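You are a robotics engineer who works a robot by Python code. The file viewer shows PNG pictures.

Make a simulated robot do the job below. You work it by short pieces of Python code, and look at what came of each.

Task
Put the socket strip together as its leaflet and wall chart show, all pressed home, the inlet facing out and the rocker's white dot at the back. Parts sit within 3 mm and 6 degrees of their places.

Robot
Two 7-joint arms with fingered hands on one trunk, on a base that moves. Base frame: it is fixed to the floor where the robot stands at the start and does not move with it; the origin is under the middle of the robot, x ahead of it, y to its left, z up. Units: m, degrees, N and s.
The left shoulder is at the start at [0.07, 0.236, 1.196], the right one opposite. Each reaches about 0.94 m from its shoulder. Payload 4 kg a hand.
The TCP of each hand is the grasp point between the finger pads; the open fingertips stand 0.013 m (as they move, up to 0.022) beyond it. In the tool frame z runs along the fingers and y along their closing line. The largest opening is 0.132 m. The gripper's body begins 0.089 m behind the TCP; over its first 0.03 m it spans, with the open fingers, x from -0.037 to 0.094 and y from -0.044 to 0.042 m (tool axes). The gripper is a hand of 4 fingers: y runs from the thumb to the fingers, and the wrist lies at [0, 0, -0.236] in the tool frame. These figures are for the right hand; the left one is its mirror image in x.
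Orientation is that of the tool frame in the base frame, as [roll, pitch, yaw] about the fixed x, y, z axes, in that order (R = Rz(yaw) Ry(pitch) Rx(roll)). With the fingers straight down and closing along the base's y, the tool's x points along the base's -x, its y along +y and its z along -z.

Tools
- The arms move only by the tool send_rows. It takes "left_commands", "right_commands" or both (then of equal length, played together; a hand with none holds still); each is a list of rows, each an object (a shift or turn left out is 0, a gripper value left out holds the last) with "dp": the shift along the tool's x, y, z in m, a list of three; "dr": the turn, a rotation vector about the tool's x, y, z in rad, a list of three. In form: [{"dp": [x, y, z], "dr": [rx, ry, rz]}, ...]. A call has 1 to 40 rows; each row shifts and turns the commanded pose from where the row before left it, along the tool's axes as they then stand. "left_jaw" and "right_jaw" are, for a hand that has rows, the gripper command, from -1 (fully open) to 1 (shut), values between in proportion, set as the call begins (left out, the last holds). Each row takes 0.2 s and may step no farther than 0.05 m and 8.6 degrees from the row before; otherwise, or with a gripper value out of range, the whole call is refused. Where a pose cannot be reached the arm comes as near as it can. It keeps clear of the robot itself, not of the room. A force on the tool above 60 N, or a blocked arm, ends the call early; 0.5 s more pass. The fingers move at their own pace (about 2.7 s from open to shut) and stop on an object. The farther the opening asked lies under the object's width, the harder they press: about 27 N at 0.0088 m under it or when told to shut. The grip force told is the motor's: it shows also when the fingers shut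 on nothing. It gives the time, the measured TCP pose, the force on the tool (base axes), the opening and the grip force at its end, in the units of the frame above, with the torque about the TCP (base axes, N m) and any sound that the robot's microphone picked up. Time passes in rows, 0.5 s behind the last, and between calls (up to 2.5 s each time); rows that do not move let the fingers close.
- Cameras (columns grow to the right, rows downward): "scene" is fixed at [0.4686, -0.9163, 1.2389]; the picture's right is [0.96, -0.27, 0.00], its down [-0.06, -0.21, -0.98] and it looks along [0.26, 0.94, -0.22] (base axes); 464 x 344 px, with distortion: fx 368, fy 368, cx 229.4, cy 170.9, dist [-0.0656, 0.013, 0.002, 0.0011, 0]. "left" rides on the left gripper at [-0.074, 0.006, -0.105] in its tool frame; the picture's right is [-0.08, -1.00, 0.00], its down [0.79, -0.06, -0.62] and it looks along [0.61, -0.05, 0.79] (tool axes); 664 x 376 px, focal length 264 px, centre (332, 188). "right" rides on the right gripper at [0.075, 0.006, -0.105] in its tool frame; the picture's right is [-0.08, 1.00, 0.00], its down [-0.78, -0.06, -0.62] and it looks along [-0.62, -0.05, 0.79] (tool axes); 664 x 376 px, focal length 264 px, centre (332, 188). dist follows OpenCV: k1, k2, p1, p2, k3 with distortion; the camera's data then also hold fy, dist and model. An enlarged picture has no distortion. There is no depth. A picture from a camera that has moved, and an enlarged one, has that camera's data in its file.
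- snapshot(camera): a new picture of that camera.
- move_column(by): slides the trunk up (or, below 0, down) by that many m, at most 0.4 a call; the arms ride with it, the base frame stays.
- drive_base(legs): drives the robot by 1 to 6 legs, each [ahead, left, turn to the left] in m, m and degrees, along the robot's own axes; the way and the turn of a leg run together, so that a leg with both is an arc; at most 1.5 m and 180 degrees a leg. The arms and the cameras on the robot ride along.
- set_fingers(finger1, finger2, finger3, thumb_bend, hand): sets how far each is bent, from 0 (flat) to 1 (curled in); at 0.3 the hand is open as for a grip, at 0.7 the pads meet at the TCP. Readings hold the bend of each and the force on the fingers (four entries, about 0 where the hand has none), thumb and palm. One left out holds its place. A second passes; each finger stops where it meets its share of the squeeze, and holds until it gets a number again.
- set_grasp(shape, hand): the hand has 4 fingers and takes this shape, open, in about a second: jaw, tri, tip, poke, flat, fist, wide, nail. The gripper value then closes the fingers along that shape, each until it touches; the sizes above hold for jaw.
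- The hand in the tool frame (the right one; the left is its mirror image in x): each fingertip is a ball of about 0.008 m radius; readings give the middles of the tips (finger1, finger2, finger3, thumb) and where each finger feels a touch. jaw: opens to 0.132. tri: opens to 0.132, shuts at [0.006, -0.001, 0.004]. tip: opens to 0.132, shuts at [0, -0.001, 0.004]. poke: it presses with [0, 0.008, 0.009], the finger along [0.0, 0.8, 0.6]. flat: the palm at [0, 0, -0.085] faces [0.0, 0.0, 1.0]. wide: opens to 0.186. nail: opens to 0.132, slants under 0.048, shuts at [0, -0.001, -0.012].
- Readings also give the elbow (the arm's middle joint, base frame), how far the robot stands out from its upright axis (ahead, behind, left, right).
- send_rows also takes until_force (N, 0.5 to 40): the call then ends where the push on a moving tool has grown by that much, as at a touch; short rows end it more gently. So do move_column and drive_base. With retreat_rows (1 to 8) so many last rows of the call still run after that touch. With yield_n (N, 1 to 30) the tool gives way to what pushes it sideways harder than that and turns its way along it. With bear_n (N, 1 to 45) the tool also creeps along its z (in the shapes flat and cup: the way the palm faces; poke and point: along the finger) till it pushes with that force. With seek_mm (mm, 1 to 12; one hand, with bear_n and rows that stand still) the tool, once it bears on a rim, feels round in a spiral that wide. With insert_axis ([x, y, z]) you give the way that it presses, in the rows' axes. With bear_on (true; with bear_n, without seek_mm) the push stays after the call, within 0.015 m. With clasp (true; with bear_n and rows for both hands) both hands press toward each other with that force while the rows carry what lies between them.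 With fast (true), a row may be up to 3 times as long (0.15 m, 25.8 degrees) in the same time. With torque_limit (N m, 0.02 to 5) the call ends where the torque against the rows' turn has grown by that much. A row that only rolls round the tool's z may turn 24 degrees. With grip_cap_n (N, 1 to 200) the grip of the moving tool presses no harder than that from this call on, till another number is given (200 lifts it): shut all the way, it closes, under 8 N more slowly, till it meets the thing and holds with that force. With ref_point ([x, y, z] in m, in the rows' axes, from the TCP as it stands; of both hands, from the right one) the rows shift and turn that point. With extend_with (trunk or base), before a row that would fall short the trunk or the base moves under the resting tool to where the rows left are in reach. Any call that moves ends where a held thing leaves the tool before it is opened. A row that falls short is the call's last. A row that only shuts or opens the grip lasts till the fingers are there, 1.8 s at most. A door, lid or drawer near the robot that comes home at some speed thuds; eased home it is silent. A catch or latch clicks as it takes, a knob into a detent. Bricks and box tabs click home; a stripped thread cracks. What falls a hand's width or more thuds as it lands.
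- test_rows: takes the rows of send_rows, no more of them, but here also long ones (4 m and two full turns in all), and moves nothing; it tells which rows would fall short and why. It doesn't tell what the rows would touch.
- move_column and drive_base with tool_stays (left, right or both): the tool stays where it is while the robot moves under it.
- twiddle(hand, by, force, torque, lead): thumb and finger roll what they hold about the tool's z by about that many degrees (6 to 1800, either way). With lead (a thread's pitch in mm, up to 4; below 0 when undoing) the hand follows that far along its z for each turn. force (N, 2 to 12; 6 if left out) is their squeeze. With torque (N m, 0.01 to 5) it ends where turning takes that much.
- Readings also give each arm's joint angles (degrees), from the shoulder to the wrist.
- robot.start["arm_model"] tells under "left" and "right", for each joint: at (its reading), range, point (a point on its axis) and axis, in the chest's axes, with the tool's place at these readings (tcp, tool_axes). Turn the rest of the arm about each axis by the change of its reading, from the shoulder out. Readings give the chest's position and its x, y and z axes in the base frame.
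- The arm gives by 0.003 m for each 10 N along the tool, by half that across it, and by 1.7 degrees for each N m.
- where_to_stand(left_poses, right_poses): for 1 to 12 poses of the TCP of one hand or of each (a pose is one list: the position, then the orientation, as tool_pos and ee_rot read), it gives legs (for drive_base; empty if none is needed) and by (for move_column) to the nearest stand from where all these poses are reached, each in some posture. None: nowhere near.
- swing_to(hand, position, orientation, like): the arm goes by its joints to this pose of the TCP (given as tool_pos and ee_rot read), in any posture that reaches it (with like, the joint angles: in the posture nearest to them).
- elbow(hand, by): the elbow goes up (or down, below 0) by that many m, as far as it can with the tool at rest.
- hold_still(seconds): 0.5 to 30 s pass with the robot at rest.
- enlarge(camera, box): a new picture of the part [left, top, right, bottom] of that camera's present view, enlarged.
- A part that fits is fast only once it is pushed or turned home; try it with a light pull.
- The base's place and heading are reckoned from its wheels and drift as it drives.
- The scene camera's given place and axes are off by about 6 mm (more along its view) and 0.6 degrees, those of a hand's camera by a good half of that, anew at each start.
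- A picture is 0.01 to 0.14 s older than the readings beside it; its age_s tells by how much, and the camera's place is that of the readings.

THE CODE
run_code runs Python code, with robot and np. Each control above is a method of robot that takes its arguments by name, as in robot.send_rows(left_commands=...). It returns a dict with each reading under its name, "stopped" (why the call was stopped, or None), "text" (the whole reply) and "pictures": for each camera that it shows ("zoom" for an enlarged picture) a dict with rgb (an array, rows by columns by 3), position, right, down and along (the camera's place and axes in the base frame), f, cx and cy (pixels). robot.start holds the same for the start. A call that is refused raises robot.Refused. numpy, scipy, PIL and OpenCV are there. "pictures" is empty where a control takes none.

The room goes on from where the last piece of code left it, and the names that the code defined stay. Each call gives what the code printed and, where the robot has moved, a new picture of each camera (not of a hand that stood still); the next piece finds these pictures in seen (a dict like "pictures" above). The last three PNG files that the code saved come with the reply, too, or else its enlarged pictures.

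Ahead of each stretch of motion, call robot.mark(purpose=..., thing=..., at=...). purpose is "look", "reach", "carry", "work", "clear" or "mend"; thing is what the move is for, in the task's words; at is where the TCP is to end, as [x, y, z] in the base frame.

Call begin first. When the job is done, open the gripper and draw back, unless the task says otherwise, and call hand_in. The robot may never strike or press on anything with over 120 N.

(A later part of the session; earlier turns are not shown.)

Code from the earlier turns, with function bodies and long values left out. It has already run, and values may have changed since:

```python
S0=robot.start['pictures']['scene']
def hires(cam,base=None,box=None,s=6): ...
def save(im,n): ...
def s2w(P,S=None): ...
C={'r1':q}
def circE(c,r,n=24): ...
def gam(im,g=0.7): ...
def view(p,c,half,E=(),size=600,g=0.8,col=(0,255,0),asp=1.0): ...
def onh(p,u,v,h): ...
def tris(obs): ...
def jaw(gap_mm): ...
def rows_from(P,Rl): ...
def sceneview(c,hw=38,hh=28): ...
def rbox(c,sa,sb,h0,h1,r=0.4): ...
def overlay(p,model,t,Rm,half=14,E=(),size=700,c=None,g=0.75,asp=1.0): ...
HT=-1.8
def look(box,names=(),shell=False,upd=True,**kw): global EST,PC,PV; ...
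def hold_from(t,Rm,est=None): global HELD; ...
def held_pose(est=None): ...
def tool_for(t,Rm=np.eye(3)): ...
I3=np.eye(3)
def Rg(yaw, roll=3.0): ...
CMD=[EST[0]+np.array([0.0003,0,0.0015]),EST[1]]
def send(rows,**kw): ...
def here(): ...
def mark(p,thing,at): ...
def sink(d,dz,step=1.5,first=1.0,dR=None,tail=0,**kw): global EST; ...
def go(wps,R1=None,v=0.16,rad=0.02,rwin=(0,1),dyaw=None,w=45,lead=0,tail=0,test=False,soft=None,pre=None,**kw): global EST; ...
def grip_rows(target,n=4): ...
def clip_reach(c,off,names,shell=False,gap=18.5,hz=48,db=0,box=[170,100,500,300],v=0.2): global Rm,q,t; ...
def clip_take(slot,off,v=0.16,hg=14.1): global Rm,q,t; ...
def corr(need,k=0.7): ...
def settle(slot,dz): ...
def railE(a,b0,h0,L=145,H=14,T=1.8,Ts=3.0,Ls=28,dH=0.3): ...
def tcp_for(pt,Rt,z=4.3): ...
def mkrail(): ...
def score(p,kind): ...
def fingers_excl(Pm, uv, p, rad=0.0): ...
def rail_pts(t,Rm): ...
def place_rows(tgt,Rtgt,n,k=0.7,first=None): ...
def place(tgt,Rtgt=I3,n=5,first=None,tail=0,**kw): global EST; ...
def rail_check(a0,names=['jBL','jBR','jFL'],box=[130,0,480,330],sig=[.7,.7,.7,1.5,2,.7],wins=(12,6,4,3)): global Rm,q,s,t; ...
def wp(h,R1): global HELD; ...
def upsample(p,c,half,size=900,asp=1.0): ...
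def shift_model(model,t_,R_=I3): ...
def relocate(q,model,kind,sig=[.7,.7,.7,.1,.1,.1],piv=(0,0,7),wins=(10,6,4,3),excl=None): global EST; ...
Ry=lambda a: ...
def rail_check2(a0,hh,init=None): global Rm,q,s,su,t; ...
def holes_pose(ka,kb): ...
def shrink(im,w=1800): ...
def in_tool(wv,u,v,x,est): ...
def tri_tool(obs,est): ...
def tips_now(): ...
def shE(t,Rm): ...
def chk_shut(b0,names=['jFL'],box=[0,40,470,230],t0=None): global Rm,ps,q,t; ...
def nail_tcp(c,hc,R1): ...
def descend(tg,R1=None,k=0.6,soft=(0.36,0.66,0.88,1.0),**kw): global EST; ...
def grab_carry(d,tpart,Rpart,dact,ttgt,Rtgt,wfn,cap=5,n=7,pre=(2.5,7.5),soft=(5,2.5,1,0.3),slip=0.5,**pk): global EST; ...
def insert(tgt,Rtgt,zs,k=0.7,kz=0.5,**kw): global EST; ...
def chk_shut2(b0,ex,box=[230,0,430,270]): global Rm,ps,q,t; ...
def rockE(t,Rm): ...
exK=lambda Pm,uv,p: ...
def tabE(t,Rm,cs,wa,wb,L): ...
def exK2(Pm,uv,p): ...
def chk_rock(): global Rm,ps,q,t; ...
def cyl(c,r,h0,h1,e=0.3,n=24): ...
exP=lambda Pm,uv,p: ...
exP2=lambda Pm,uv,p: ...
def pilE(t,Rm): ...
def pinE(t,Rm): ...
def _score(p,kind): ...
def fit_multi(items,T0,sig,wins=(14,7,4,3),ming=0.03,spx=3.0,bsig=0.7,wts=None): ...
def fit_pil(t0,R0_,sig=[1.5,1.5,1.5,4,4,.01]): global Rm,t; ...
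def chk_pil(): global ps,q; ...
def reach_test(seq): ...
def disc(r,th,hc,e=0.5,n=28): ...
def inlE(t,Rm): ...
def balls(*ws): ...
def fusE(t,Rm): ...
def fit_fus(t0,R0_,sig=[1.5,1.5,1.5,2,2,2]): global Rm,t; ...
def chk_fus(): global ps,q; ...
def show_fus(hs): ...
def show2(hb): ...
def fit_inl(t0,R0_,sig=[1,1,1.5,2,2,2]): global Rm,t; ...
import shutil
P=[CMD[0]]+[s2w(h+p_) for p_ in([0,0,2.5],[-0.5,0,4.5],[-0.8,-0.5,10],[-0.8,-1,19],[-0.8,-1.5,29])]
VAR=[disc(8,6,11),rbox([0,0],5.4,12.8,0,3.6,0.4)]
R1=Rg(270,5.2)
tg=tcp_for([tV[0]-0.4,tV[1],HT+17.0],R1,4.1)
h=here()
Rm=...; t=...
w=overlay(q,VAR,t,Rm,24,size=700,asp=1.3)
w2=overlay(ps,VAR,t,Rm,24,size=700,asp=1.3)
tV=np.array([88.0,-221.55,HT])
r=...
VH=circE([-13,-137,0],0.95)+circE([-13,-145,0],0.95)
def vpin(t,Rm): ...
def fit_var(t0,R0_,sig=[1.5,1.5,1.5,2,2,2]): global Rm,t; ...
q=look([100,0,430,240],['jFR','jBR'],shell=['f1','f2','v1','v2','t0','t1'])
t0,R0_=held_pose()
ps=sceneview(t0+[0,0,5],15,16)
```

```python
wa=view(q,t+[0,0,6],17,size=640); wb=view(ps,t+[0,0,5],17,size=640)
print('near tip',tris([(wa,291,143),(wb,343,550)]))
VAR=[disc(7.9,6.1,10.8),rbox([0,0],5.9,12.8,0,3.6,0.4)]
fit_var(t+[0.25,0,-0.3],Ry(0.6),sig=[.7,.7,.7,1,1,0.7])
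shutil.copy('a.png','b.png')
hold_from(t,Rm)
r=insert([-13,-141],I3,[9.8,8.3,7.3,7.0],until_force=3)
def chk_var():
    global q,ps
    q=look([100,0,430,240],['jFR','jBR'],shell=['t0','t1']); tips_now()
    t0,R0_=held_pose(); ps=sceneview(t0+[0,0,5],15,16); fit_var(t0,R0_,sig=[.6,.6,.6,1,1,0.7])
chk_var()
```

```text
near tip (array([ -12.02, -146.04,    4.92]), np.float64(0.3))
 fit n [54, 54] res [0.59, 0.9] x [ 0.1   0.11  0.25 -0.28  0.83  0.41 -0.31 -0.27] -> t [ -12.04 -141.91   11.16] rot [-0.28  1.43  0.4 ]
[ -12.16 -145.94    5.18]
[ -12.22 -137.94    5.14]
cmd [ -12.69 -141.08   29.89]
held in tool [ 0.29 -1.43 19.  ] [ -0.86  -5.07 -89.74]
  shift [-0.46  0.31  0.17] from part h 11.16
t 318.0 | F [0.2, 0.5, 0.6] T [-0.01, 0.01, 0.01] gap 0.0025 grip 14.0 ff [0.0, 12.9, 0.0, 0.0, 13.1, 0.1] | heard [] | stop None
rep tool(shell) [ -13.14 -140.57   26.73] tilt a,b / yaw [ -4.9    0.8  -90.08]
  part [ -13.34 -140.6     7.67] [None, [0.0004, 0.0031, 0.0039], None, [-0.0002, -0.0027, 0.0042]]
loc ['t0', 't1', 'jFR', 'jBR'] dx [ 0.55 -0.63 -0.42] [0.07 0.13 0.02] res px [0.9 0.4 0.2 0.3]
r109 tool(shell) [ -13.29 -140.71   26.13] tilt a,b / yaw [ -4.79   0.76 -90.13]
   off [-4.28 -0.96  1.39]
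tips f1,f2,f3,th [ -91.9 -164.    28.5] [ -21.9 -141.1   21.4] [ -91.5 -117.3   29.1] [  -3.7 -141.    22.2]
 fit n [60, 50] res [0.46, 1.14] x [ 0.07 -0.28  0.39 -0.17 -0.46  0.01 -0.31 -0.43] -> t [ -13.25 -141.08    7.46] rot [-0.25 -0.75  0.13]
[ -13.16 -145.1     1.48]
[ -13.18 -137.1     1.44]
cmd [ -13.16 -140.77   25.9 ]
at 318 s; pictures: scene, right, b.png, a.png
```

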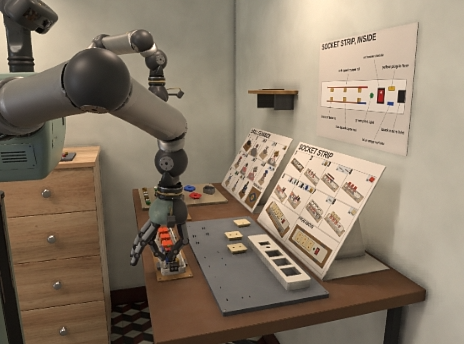

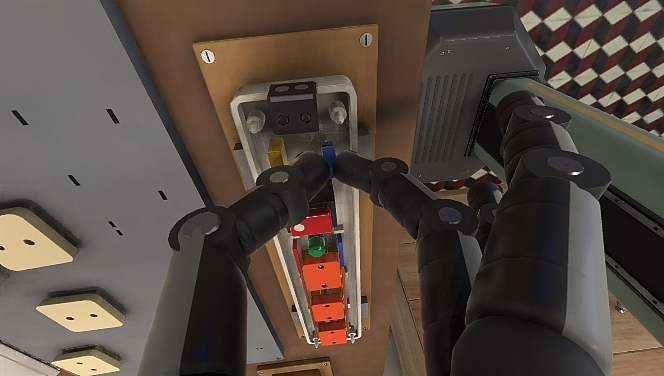

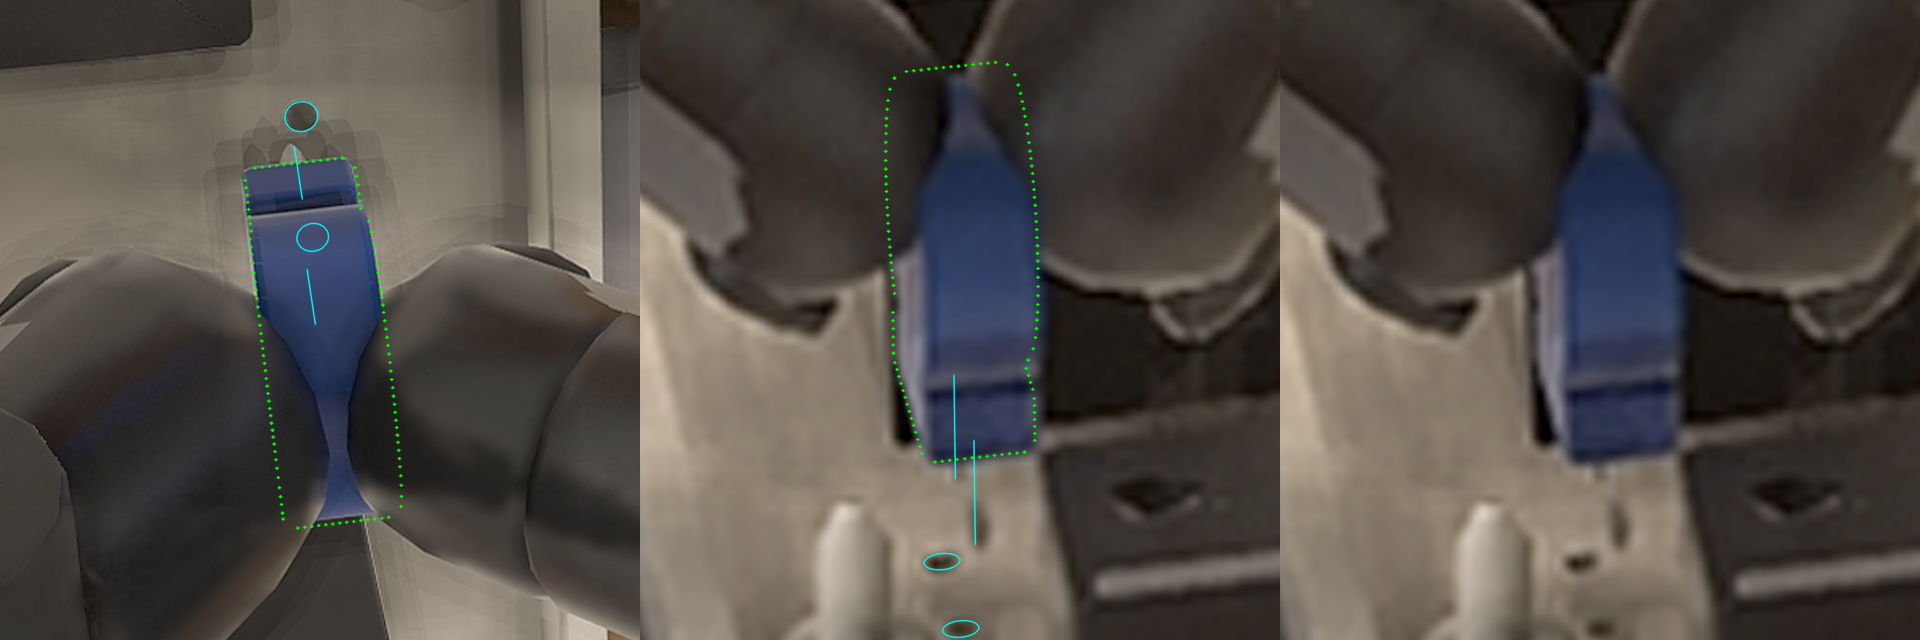

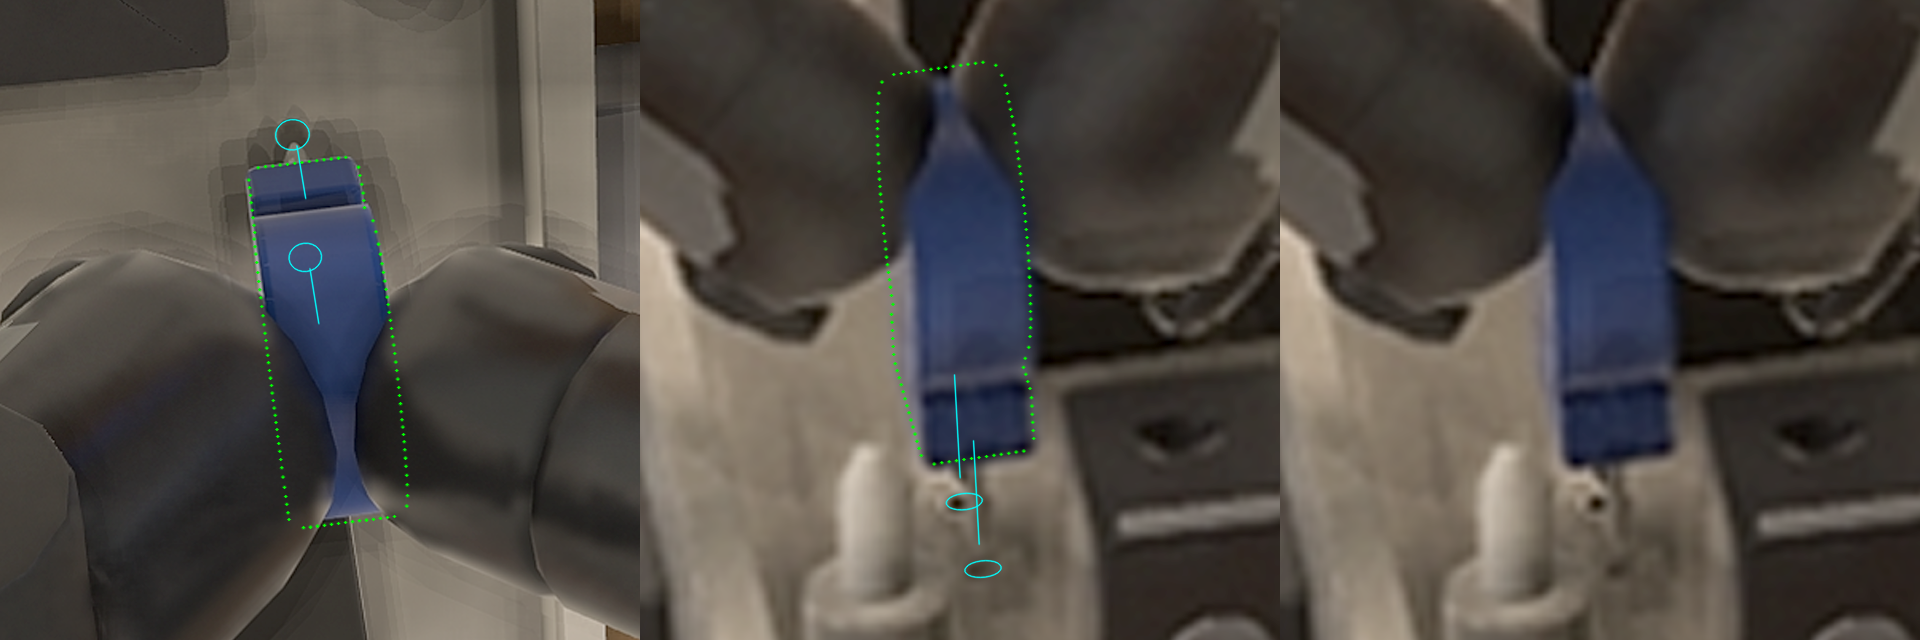

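```python
hold_from(t+[0.15,0,-0.2],Ry(0.4)@Rm)
mark('work','varistor',tool_for(np.array([-13,-141,0.]),I3)[0])
r=insert([-13,-141],I3,[6.5,5.3,4.0,2.5,0.9,-0.8,-2.5,-4.2,-5.4],k=0.5,until_force=17,grip_cap_n=17); print(r['right_fingertips'])
q=look([100,0,430,240],['jFR','jBR'],shell=['t0','t1']); tips_now()
t0,R0_=held_pose(); ps=sceneview([-13,-141,7],15,16); print(t0); fit_var(np.array([-13,-141,max(0.3,t0[2]+0.7)]),I3,sig=[.5,.5,1,1.5,2,0.7])
```

```text
held in tool [ 0.61 -1.77 18.78] [ -1.03  -5.14 -89.73]
  shift [0.15 0.02 0.12] from part h 7.26
t 320.1 | F [-1.1, -0.9, 12.1] T [-0.01, 0.02, -0.03] gap 0.0021 grip 17.1 ff [0.1, 18.6, 0.0, 0.0, 17.5, 0.0] | heard ['snap'] | stop None
rep tool(shell) [ -13.29 -139.17   17.68] tilt a,b / yaw [ -5.3    1.   -89.98]
  part [ -13.26 -139.45   -1.2 ] [None, [-0.0002, 0.0034, 0.0037], None, [-0.0003, -0.0023, 0.003]]
[[0.0234, 0.0785, 0.0039], [0.0005, 0.0082, 0.0054], [-0.0233, 0.0782, 0.0039], [0.0, -0.0095, 0.0026]]
loc ['t0', 'jFR', 'jBR'] dx [-0.5  -0.31 -0.94] [0.05 0.04 0.05] res px [0.3 0.2 1.2]
r110 tool(shell) [ -12.33 -140.33   17.99] tilt a,b / yaw [ -5.22   0.83 -90.09]
   off [-3.44 -1.24  1.72]
tips f1,f2,f3,th [ -90.9 -163.6   20.9] [ -21.  -140.7   13.4] [ -90.5 -117.    21.6] [  -3.1 -140.3   14.5]
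[ -12.2776 -140.6643   -0.882 ]
 fit n [69, 38] res [0.42, 1.02] x [-0.13 -0.01  0.29  0.01 -0.06  0.23 -0.45 -0.25] -> t [ -13.11 -141.      0.59] rot [ 0.01 -0.06  0.23]
[ -13.09 -145.     -5.41]
[ -13.12 -137.     -5.41]
cmd [ -13.01 -140.75   13.36]
at 320 s; pictures: scene, right, a.png
```

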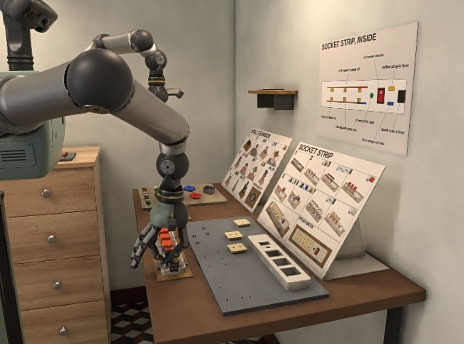

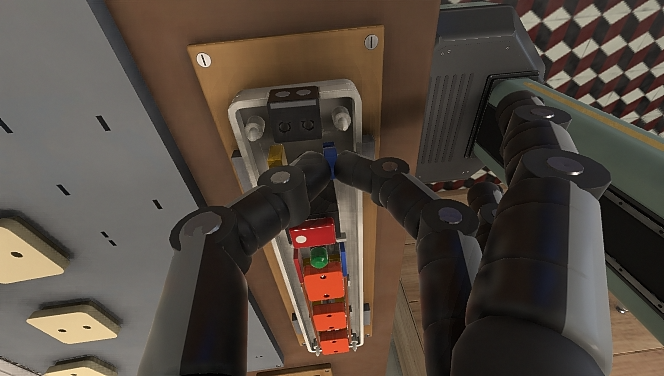

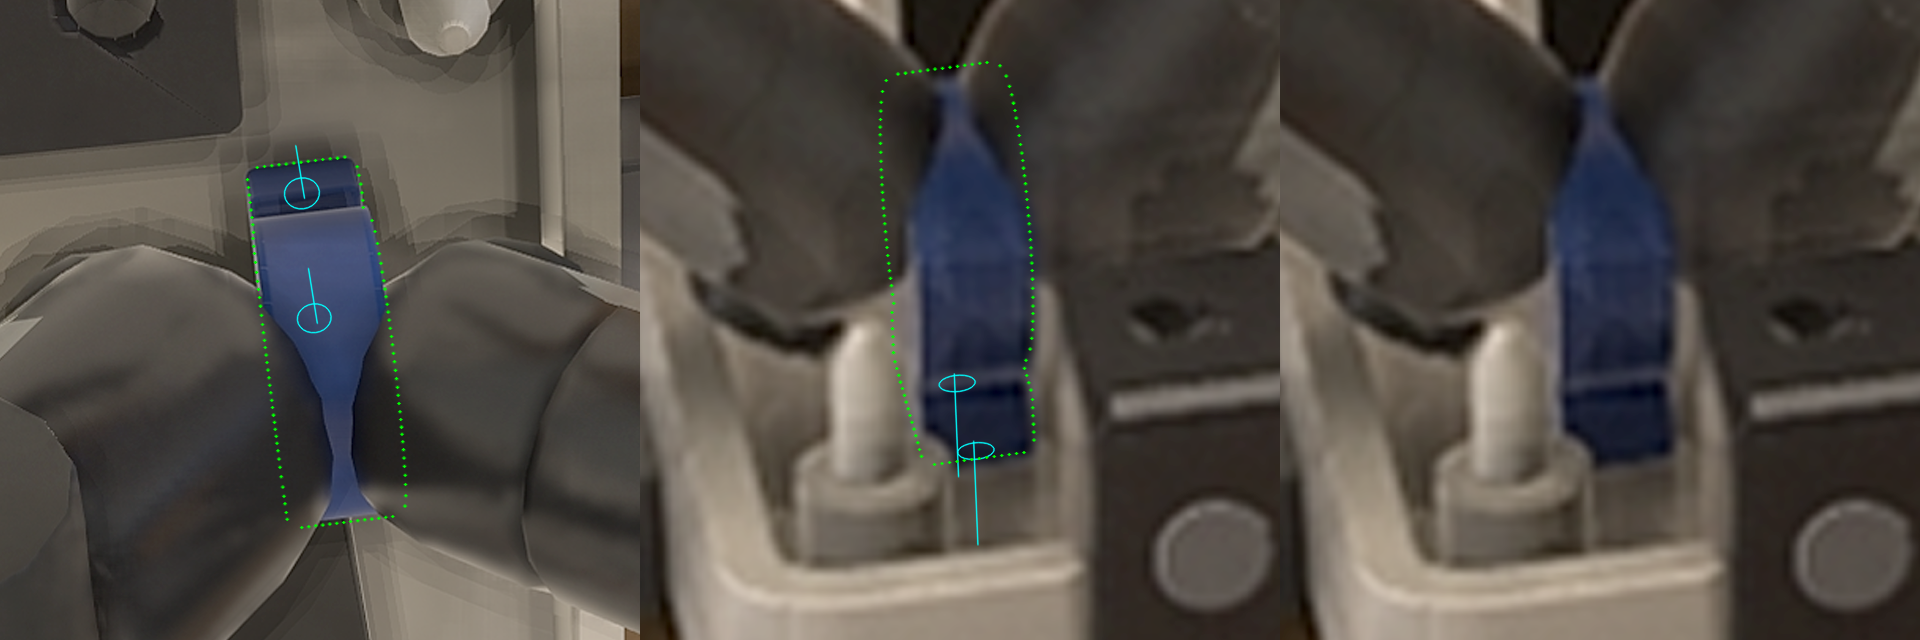

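```python
h=here(); mark('clear','varistor',h+[0,0,48])
P=[CMD[0]]+[s2w(h+[0,0,z]) for z in(2.6,4.2,4.6)]
r=send(rows_from(P,[CMD[1]]*4),right_jaw=1.0,grip_cap_n=3); print(r.get('right_touch'),r['right_fingertips'])
h=here(); pts=[[0,0,0.8],[0,0,3.8],[0,0,10],[0,0,19],[0,0,30],[0,0,39],[0,0,44]]
P=[CMD[0]]+[s2w(h+p_) for p_ in pts]
r=send(rows_from(P,[CMD[1]]*len(P)),right_jaw=jaw(10),grip_cap_n=25); print(r.get('right_touch'),r['right_fingertips'])
q=look([180,0,430,340],['jFR','jBR'],shell=['t0','t1']); qIn=q
ps=sceneview([0,-100,10],34,34); psIn=ps
E=fusE(np.array([13,-141,0]),I3)+inlE(np.array([0,-165,0]),I3)+rockE(np.array([0,-114,0]),I3)+pilE(np.array([0,-88,0]),I3)
w=overlay(ps,VAR,np.array([-13,-141,0.]),I3,45,size=900,E=E,c=[0,-110,12]); w2=view(ps,[0,-110,12],45,size=900); save(np.hstack([w['rgb'],w2['rgb']]),'a.png')
w=overlay(q,VAR,np.array([-13,-141,0.]),I3,50,size=900,E=E,c=[0,-135,12]); w2=view(q,[0,-135,12],50,size=900,g=0.7); save(np.hstack([w['rgb'],w2['rgb']]),'b.png')
```

```text
t 321.2 | F [-0.5, -0.2, 3.0] T [-0.02, 0.04, 0.01] gap 0.0021 grip 3.2 ff [0.0, 4.4, 0.0, 0.0, 3.9, 0.1] | heard [] | stop None
[None, [0.0004, 0.0031, 0.0045], None, [0.0, -0.0034, 0.0042]] [[0.0231, 0.081, 0.0014], [0.0002, 0.0092, 0.0056], [-0.0234, 0.0824, 0.0017], [0.0, -0.0103, 0.0033]]
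t 323.9 | F [-0.9, 0.2, -0.6] T [0.02, -0.02, -0.02] gap 0.0105 grip 0.1 ff [0.0, 0.0, 0.0, 0.0, 0.0, 0.0] | heard [] | stop None
None [[0.0232, 0.0995, -0.0098], [0.0004, 0.0125, 0.005], [-0.0233, 0.1032, -0.0118], [-0.0009, -0.014, 0.0033]]
loc ['jFR', 'jBR'] dx [-0.77  0.78 -0.06] [ 0.02 -0.    0.11] res px [0.  0.1]
r111 tool(shell) [ -12.59 -140.51   61.82] tilt a,b / yaw [ -5.49   0.89 -90.12]
   off [-3.08 -0.04  1.69]
at 324 s; pictures: scene, right, a.png, b.png
```

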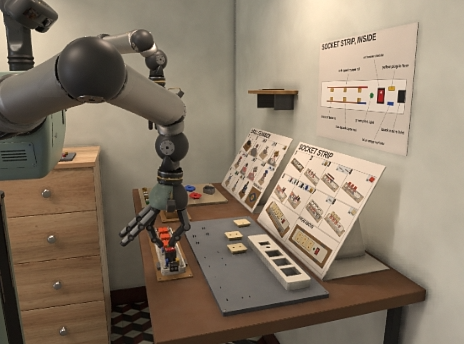

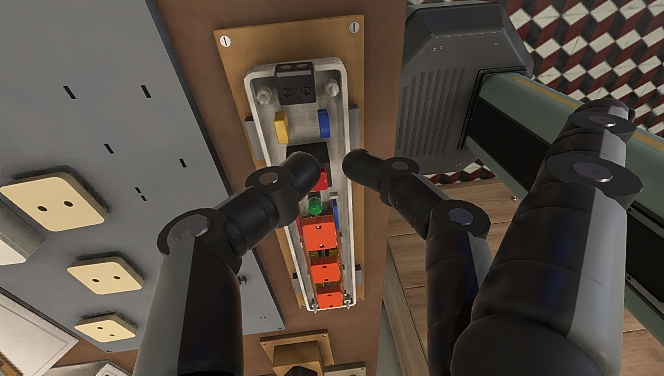

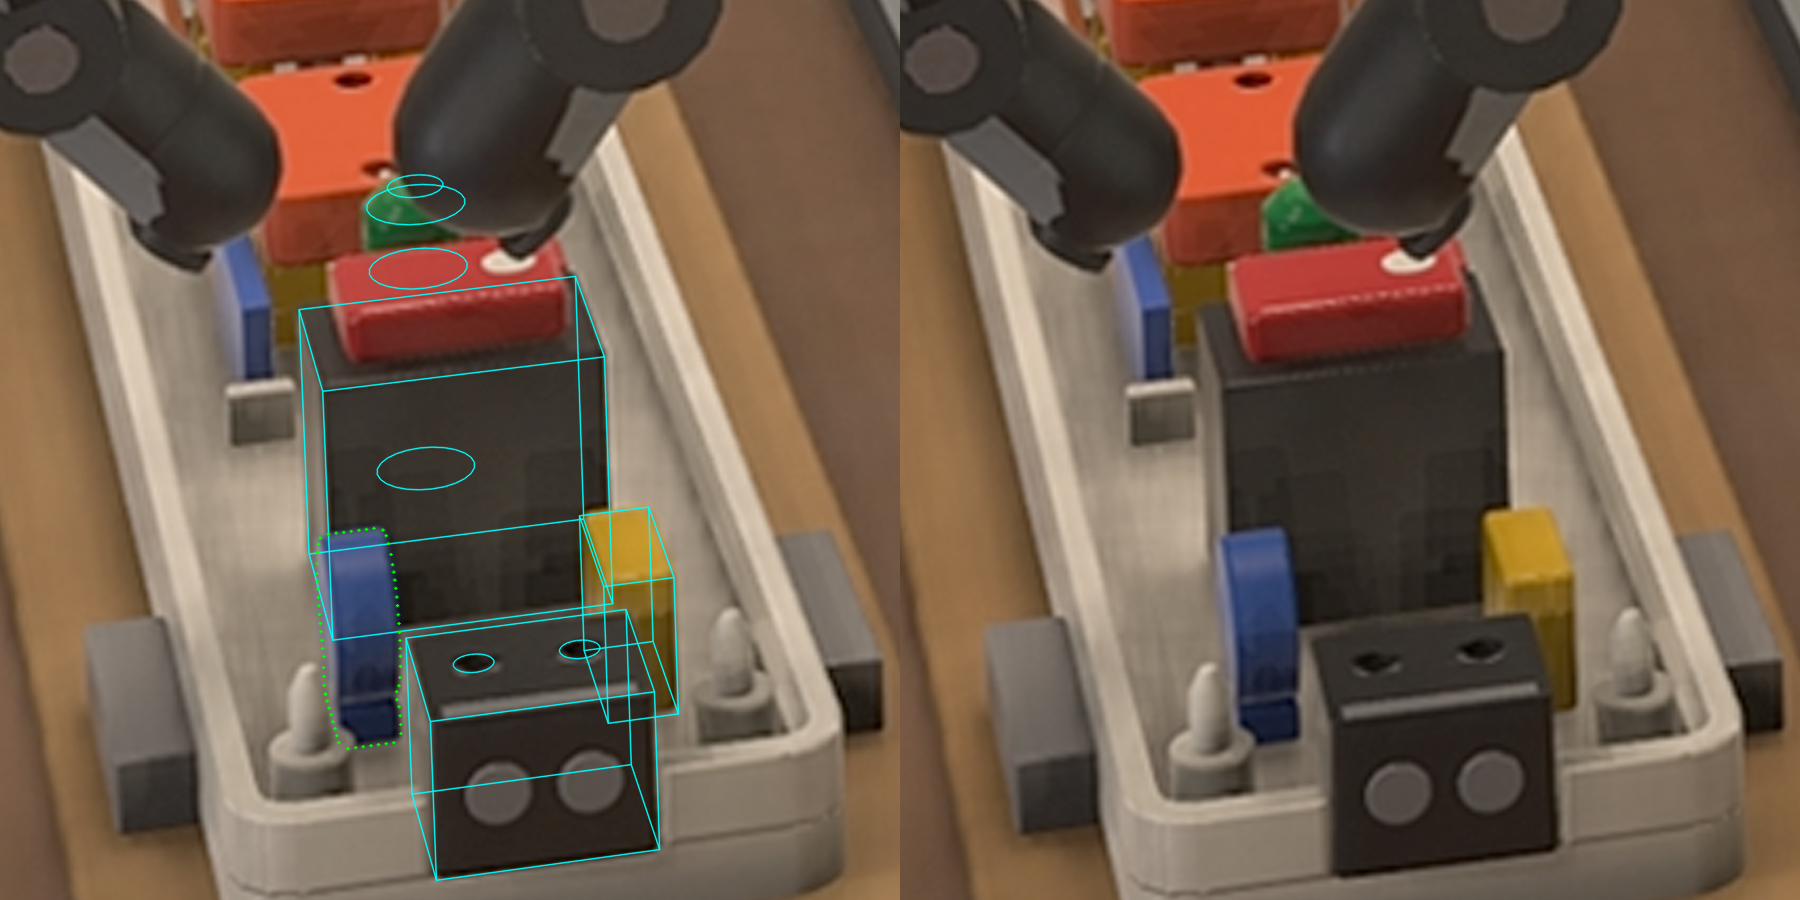

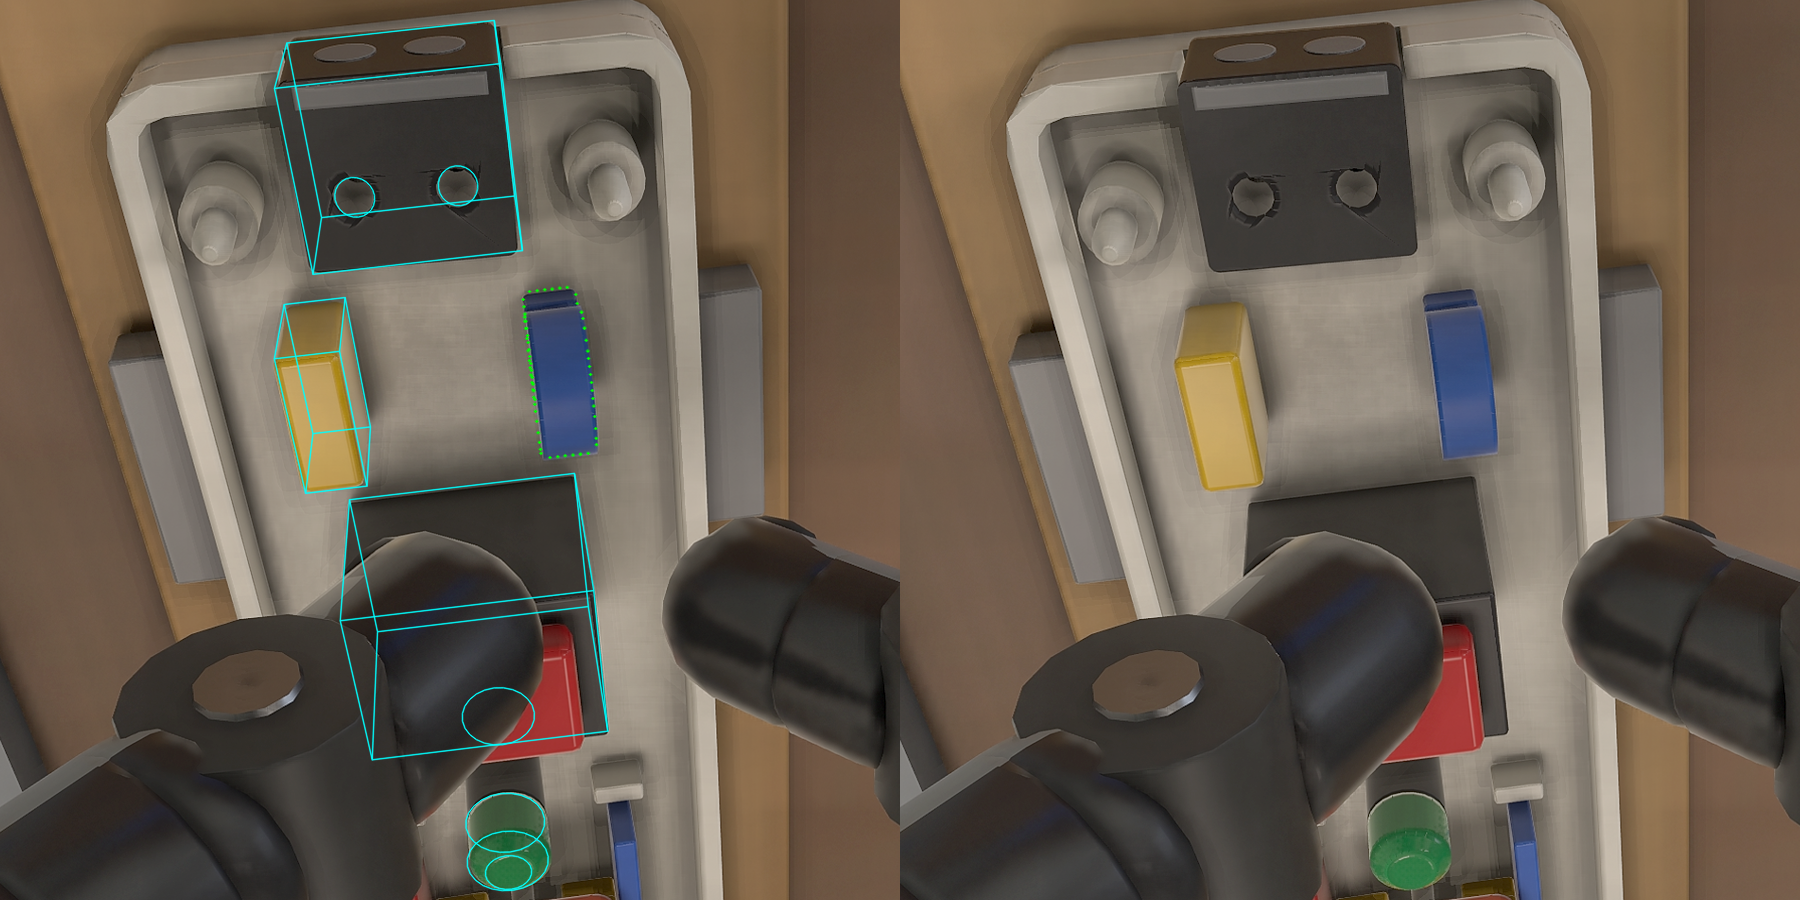

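```python
p=hires('scene',base=S0,box=[312,15,425,165]); save(gam(p['rgb'],0.9),'a.png')
psC=sceneview([255,-194,10],46,40)
w=view(psC,[255,-194,10],100,size=900,asp=1.2); save(w['rgb'],'b.png'); wCs=w
w=view(C['r1'],[255,-194,18],55,size=640,asp=3.0); save(w['rgb'],'c.png'); wC1=w
```

```text
at 324 s; pictures: a.png, b.png, c.png
```

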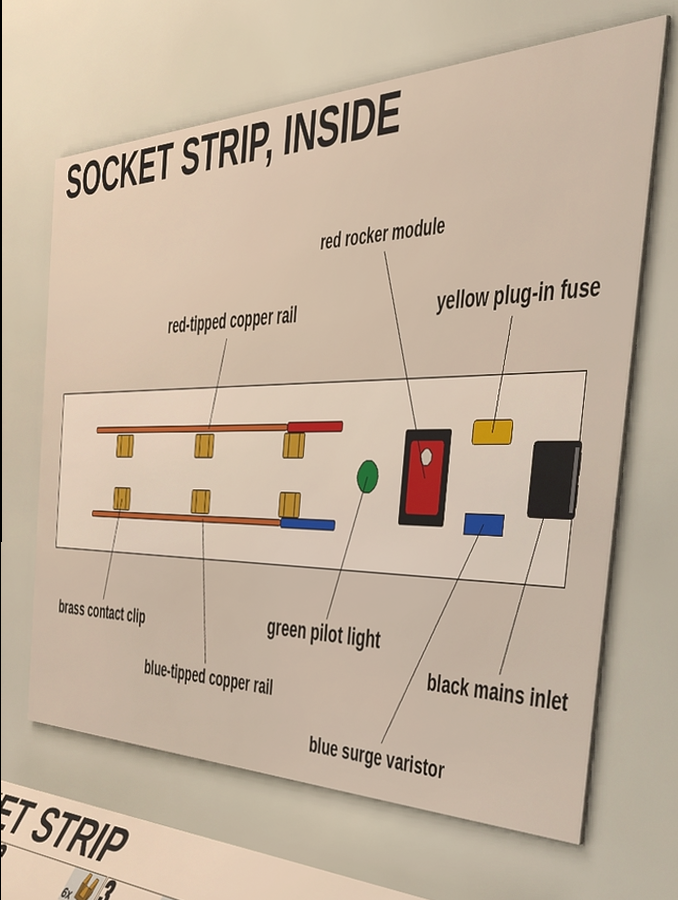

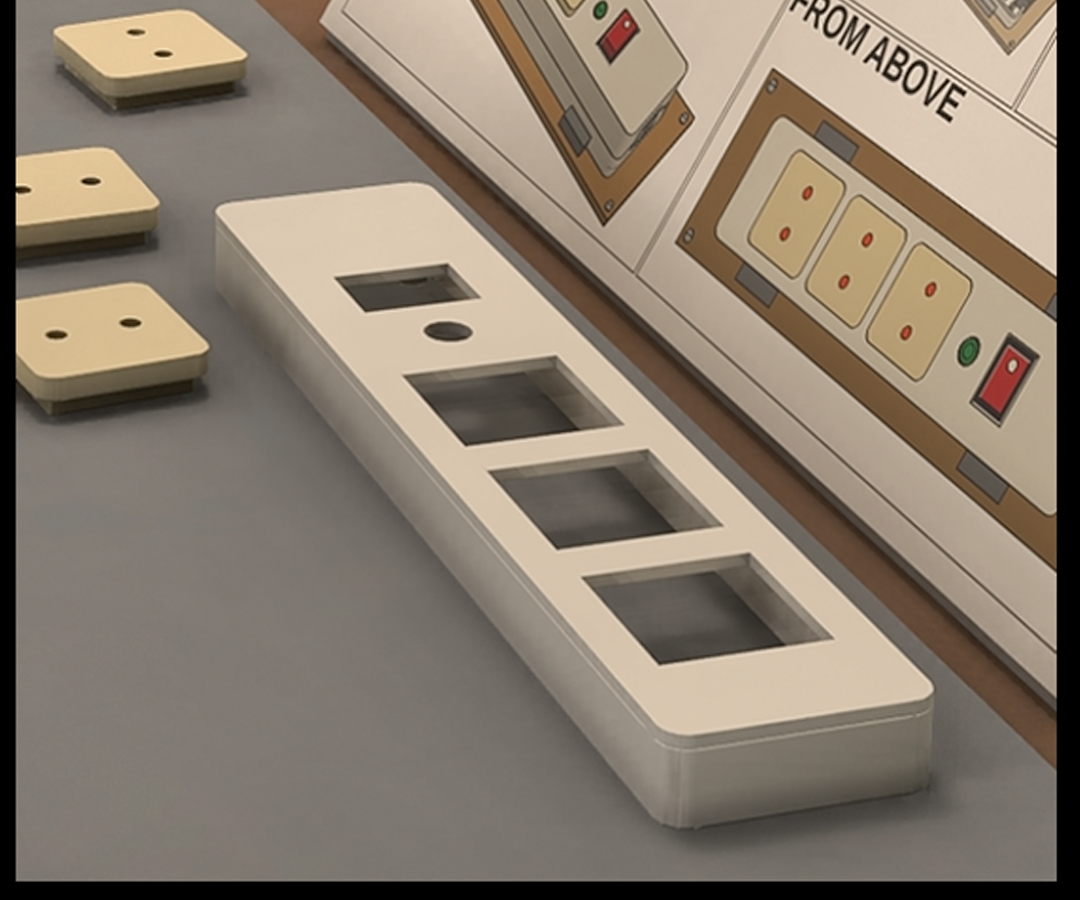

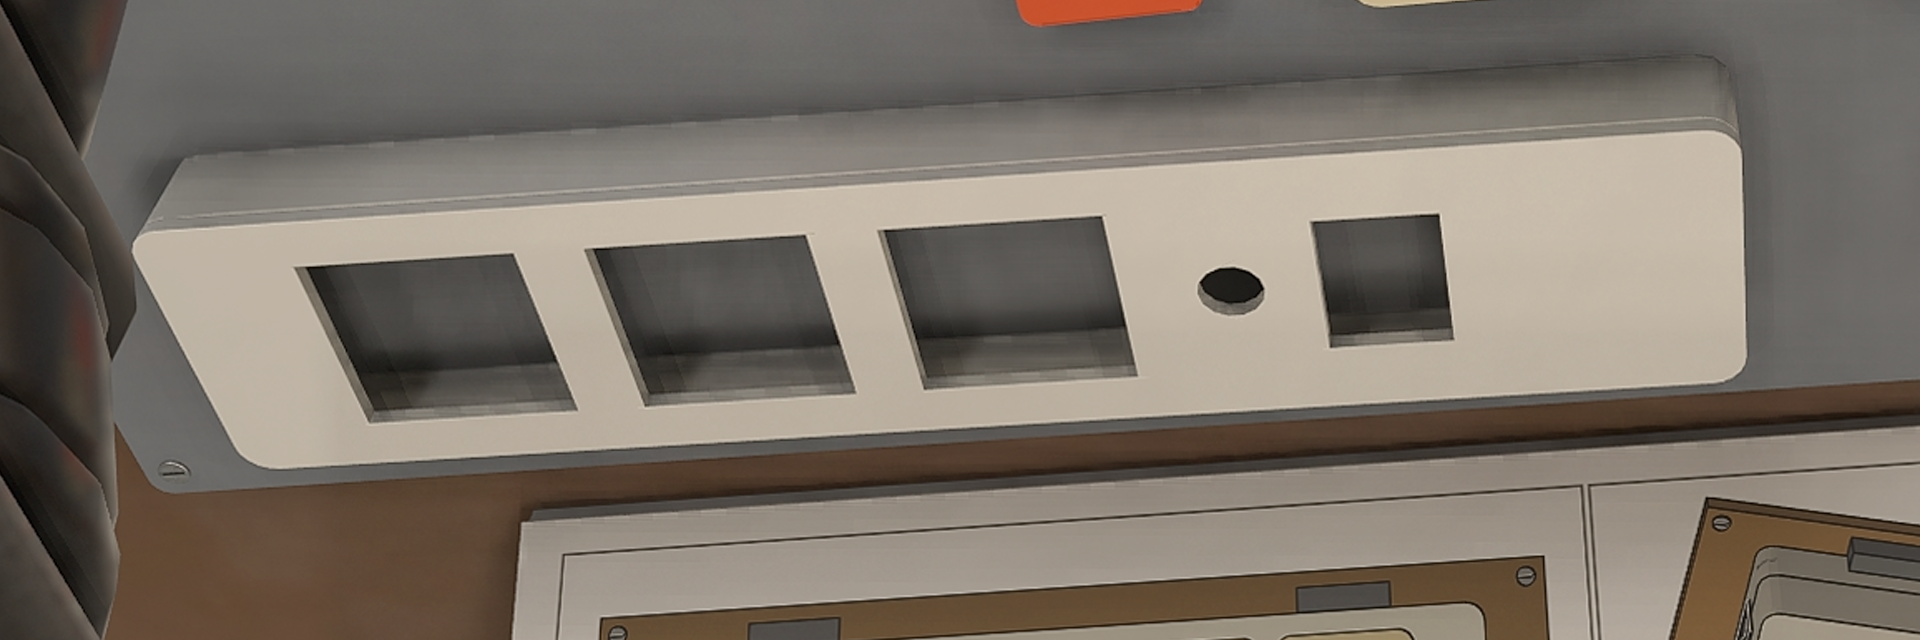

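```python
import inspect
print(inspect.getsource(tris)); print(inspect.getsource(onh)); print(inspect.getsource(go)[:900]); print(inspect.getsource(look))
W={'far':([(295,267),(514,254),(369,422),(577,410)],[(659,665),(582,576),(833,639),(750,553)]),
'mid':([(585,249),(806,235),(645,406),(855,393)],[(557,549),(486,470),(724,526),(646,450)]),
'third':([(878,230),(1102,216),(924,389),(1137,376)],[(466,446),(402,375),(624,425),(555,356)]),
'rock':([(1310,222),(1439,213),(1331,348),(1454,339)],[(366,312),(333,277),(481,297),(448,263)]),
'pil':([(1231,291)],[(448,331)])}
for k,(A,B) in W.items():
    print(k)
    for (u,v),(u2,v2) in zip(A,B):
        print('  ',tris([(wC1,u,v),(wCs,u2,v2)]), onh(wC1,u,v,18.2), onh(wCs,u2,v2,18.2))
save(wC1['rgb'],'a.png'); save(wCs['rgb'],'b.png')
```

```text
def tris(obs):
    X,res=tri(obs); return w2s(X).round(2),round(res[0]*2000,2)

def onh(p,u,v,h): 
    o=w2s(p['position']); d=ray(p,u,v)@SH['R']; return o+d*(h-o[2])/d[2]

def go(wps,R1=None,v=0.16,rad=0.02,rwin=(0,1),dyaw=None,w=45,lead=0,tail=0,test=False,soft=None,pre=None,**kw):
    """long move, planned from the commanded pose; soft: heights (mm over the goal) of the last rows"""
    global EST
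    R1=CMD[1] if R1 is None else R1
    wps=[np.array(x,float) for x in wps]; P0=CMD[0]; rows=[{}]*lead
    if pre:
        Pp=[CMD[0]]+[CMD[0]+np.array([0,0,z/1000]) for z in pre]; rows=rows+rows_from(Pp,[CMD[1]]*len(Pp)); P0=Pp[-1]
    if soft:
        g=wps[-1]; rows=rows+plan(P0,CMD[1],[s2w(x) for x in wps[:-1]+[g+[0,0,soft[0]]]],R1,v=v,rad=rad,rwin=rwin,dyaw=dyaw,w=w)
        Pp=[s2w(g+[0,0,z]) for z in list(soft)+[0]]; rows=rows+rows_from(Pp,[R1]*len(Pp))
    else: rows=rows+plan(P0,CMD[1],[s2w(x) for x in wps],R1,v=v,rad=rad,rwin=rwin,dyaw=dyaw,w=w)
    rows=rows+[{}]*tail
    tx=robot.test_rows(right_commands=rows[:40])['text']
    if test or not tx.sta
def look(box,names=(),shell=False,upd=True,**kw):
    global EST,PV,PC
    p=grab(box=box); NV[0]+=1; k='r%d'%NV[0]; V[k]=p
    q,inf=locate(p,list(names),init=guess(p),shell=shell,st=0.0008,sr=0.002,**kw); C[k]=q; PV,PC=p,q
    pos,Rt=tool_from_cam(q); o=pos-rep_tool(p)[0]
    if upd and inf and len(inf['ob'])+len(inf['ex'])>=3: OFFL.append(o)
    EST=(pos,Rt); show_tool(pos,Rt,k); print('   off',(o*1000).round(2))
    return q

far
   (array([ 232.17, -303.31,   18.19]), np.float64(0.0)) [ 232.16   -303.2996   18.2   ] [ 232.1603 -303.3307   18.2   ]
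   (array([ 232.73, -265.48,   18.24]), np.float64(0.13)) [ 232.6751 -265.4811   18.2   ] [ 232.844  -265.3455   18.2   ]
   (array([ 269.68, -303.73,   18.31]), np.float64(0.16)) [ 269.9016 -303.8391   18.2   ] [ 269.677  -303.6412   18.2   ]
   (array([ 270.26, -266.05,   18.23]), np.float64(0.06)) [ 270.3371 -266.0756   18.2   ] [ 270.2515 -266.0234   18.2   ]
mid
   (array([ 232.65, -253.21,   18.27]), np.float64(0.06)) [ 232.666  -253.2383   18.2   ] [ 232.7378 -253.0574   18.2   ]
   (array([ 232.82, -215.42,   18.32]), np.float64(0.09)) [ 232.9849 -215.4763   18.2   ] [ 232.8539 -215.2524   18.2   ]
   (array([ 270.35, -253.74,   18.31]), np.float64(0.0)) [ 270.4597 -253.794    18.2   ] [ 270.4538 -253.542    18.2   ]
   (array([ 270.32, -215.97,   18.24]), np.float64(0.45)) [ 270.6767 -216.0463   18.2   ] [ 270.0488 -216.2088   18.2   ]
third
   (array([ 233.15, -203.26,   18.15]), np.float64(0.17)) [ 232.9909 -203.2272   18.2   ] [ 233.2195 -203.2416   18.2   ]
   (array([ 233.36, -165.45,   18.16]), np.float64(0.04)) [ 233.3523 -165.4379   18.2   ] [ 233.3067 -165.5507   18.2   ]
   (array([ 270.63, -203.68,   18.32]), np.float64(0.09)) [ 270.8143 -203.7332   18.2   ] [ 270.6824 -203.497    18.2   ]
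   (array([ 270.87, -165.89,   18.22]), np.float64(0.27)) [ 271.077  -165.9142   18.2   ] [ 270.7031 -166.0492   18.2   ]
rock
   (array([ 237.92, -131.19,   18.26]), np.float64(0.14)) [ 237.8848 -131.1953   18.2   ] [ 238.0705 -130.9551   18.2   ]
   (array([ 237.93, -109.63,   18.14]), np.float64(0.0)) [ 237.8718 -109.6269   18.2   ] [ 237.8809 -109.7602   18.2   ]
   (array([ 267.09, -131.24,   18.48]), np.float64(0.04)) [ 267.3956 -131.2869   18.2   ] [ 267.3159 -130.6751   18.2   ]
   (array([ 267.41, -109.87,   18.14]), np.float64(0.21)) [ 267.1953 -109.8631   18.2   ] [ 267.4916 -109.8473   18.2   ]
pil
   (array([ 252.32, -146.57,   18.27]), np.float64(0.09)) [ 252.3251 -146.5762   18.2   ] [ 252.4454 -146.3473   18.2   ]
at 324 s; pictures: a.png, b.png
```

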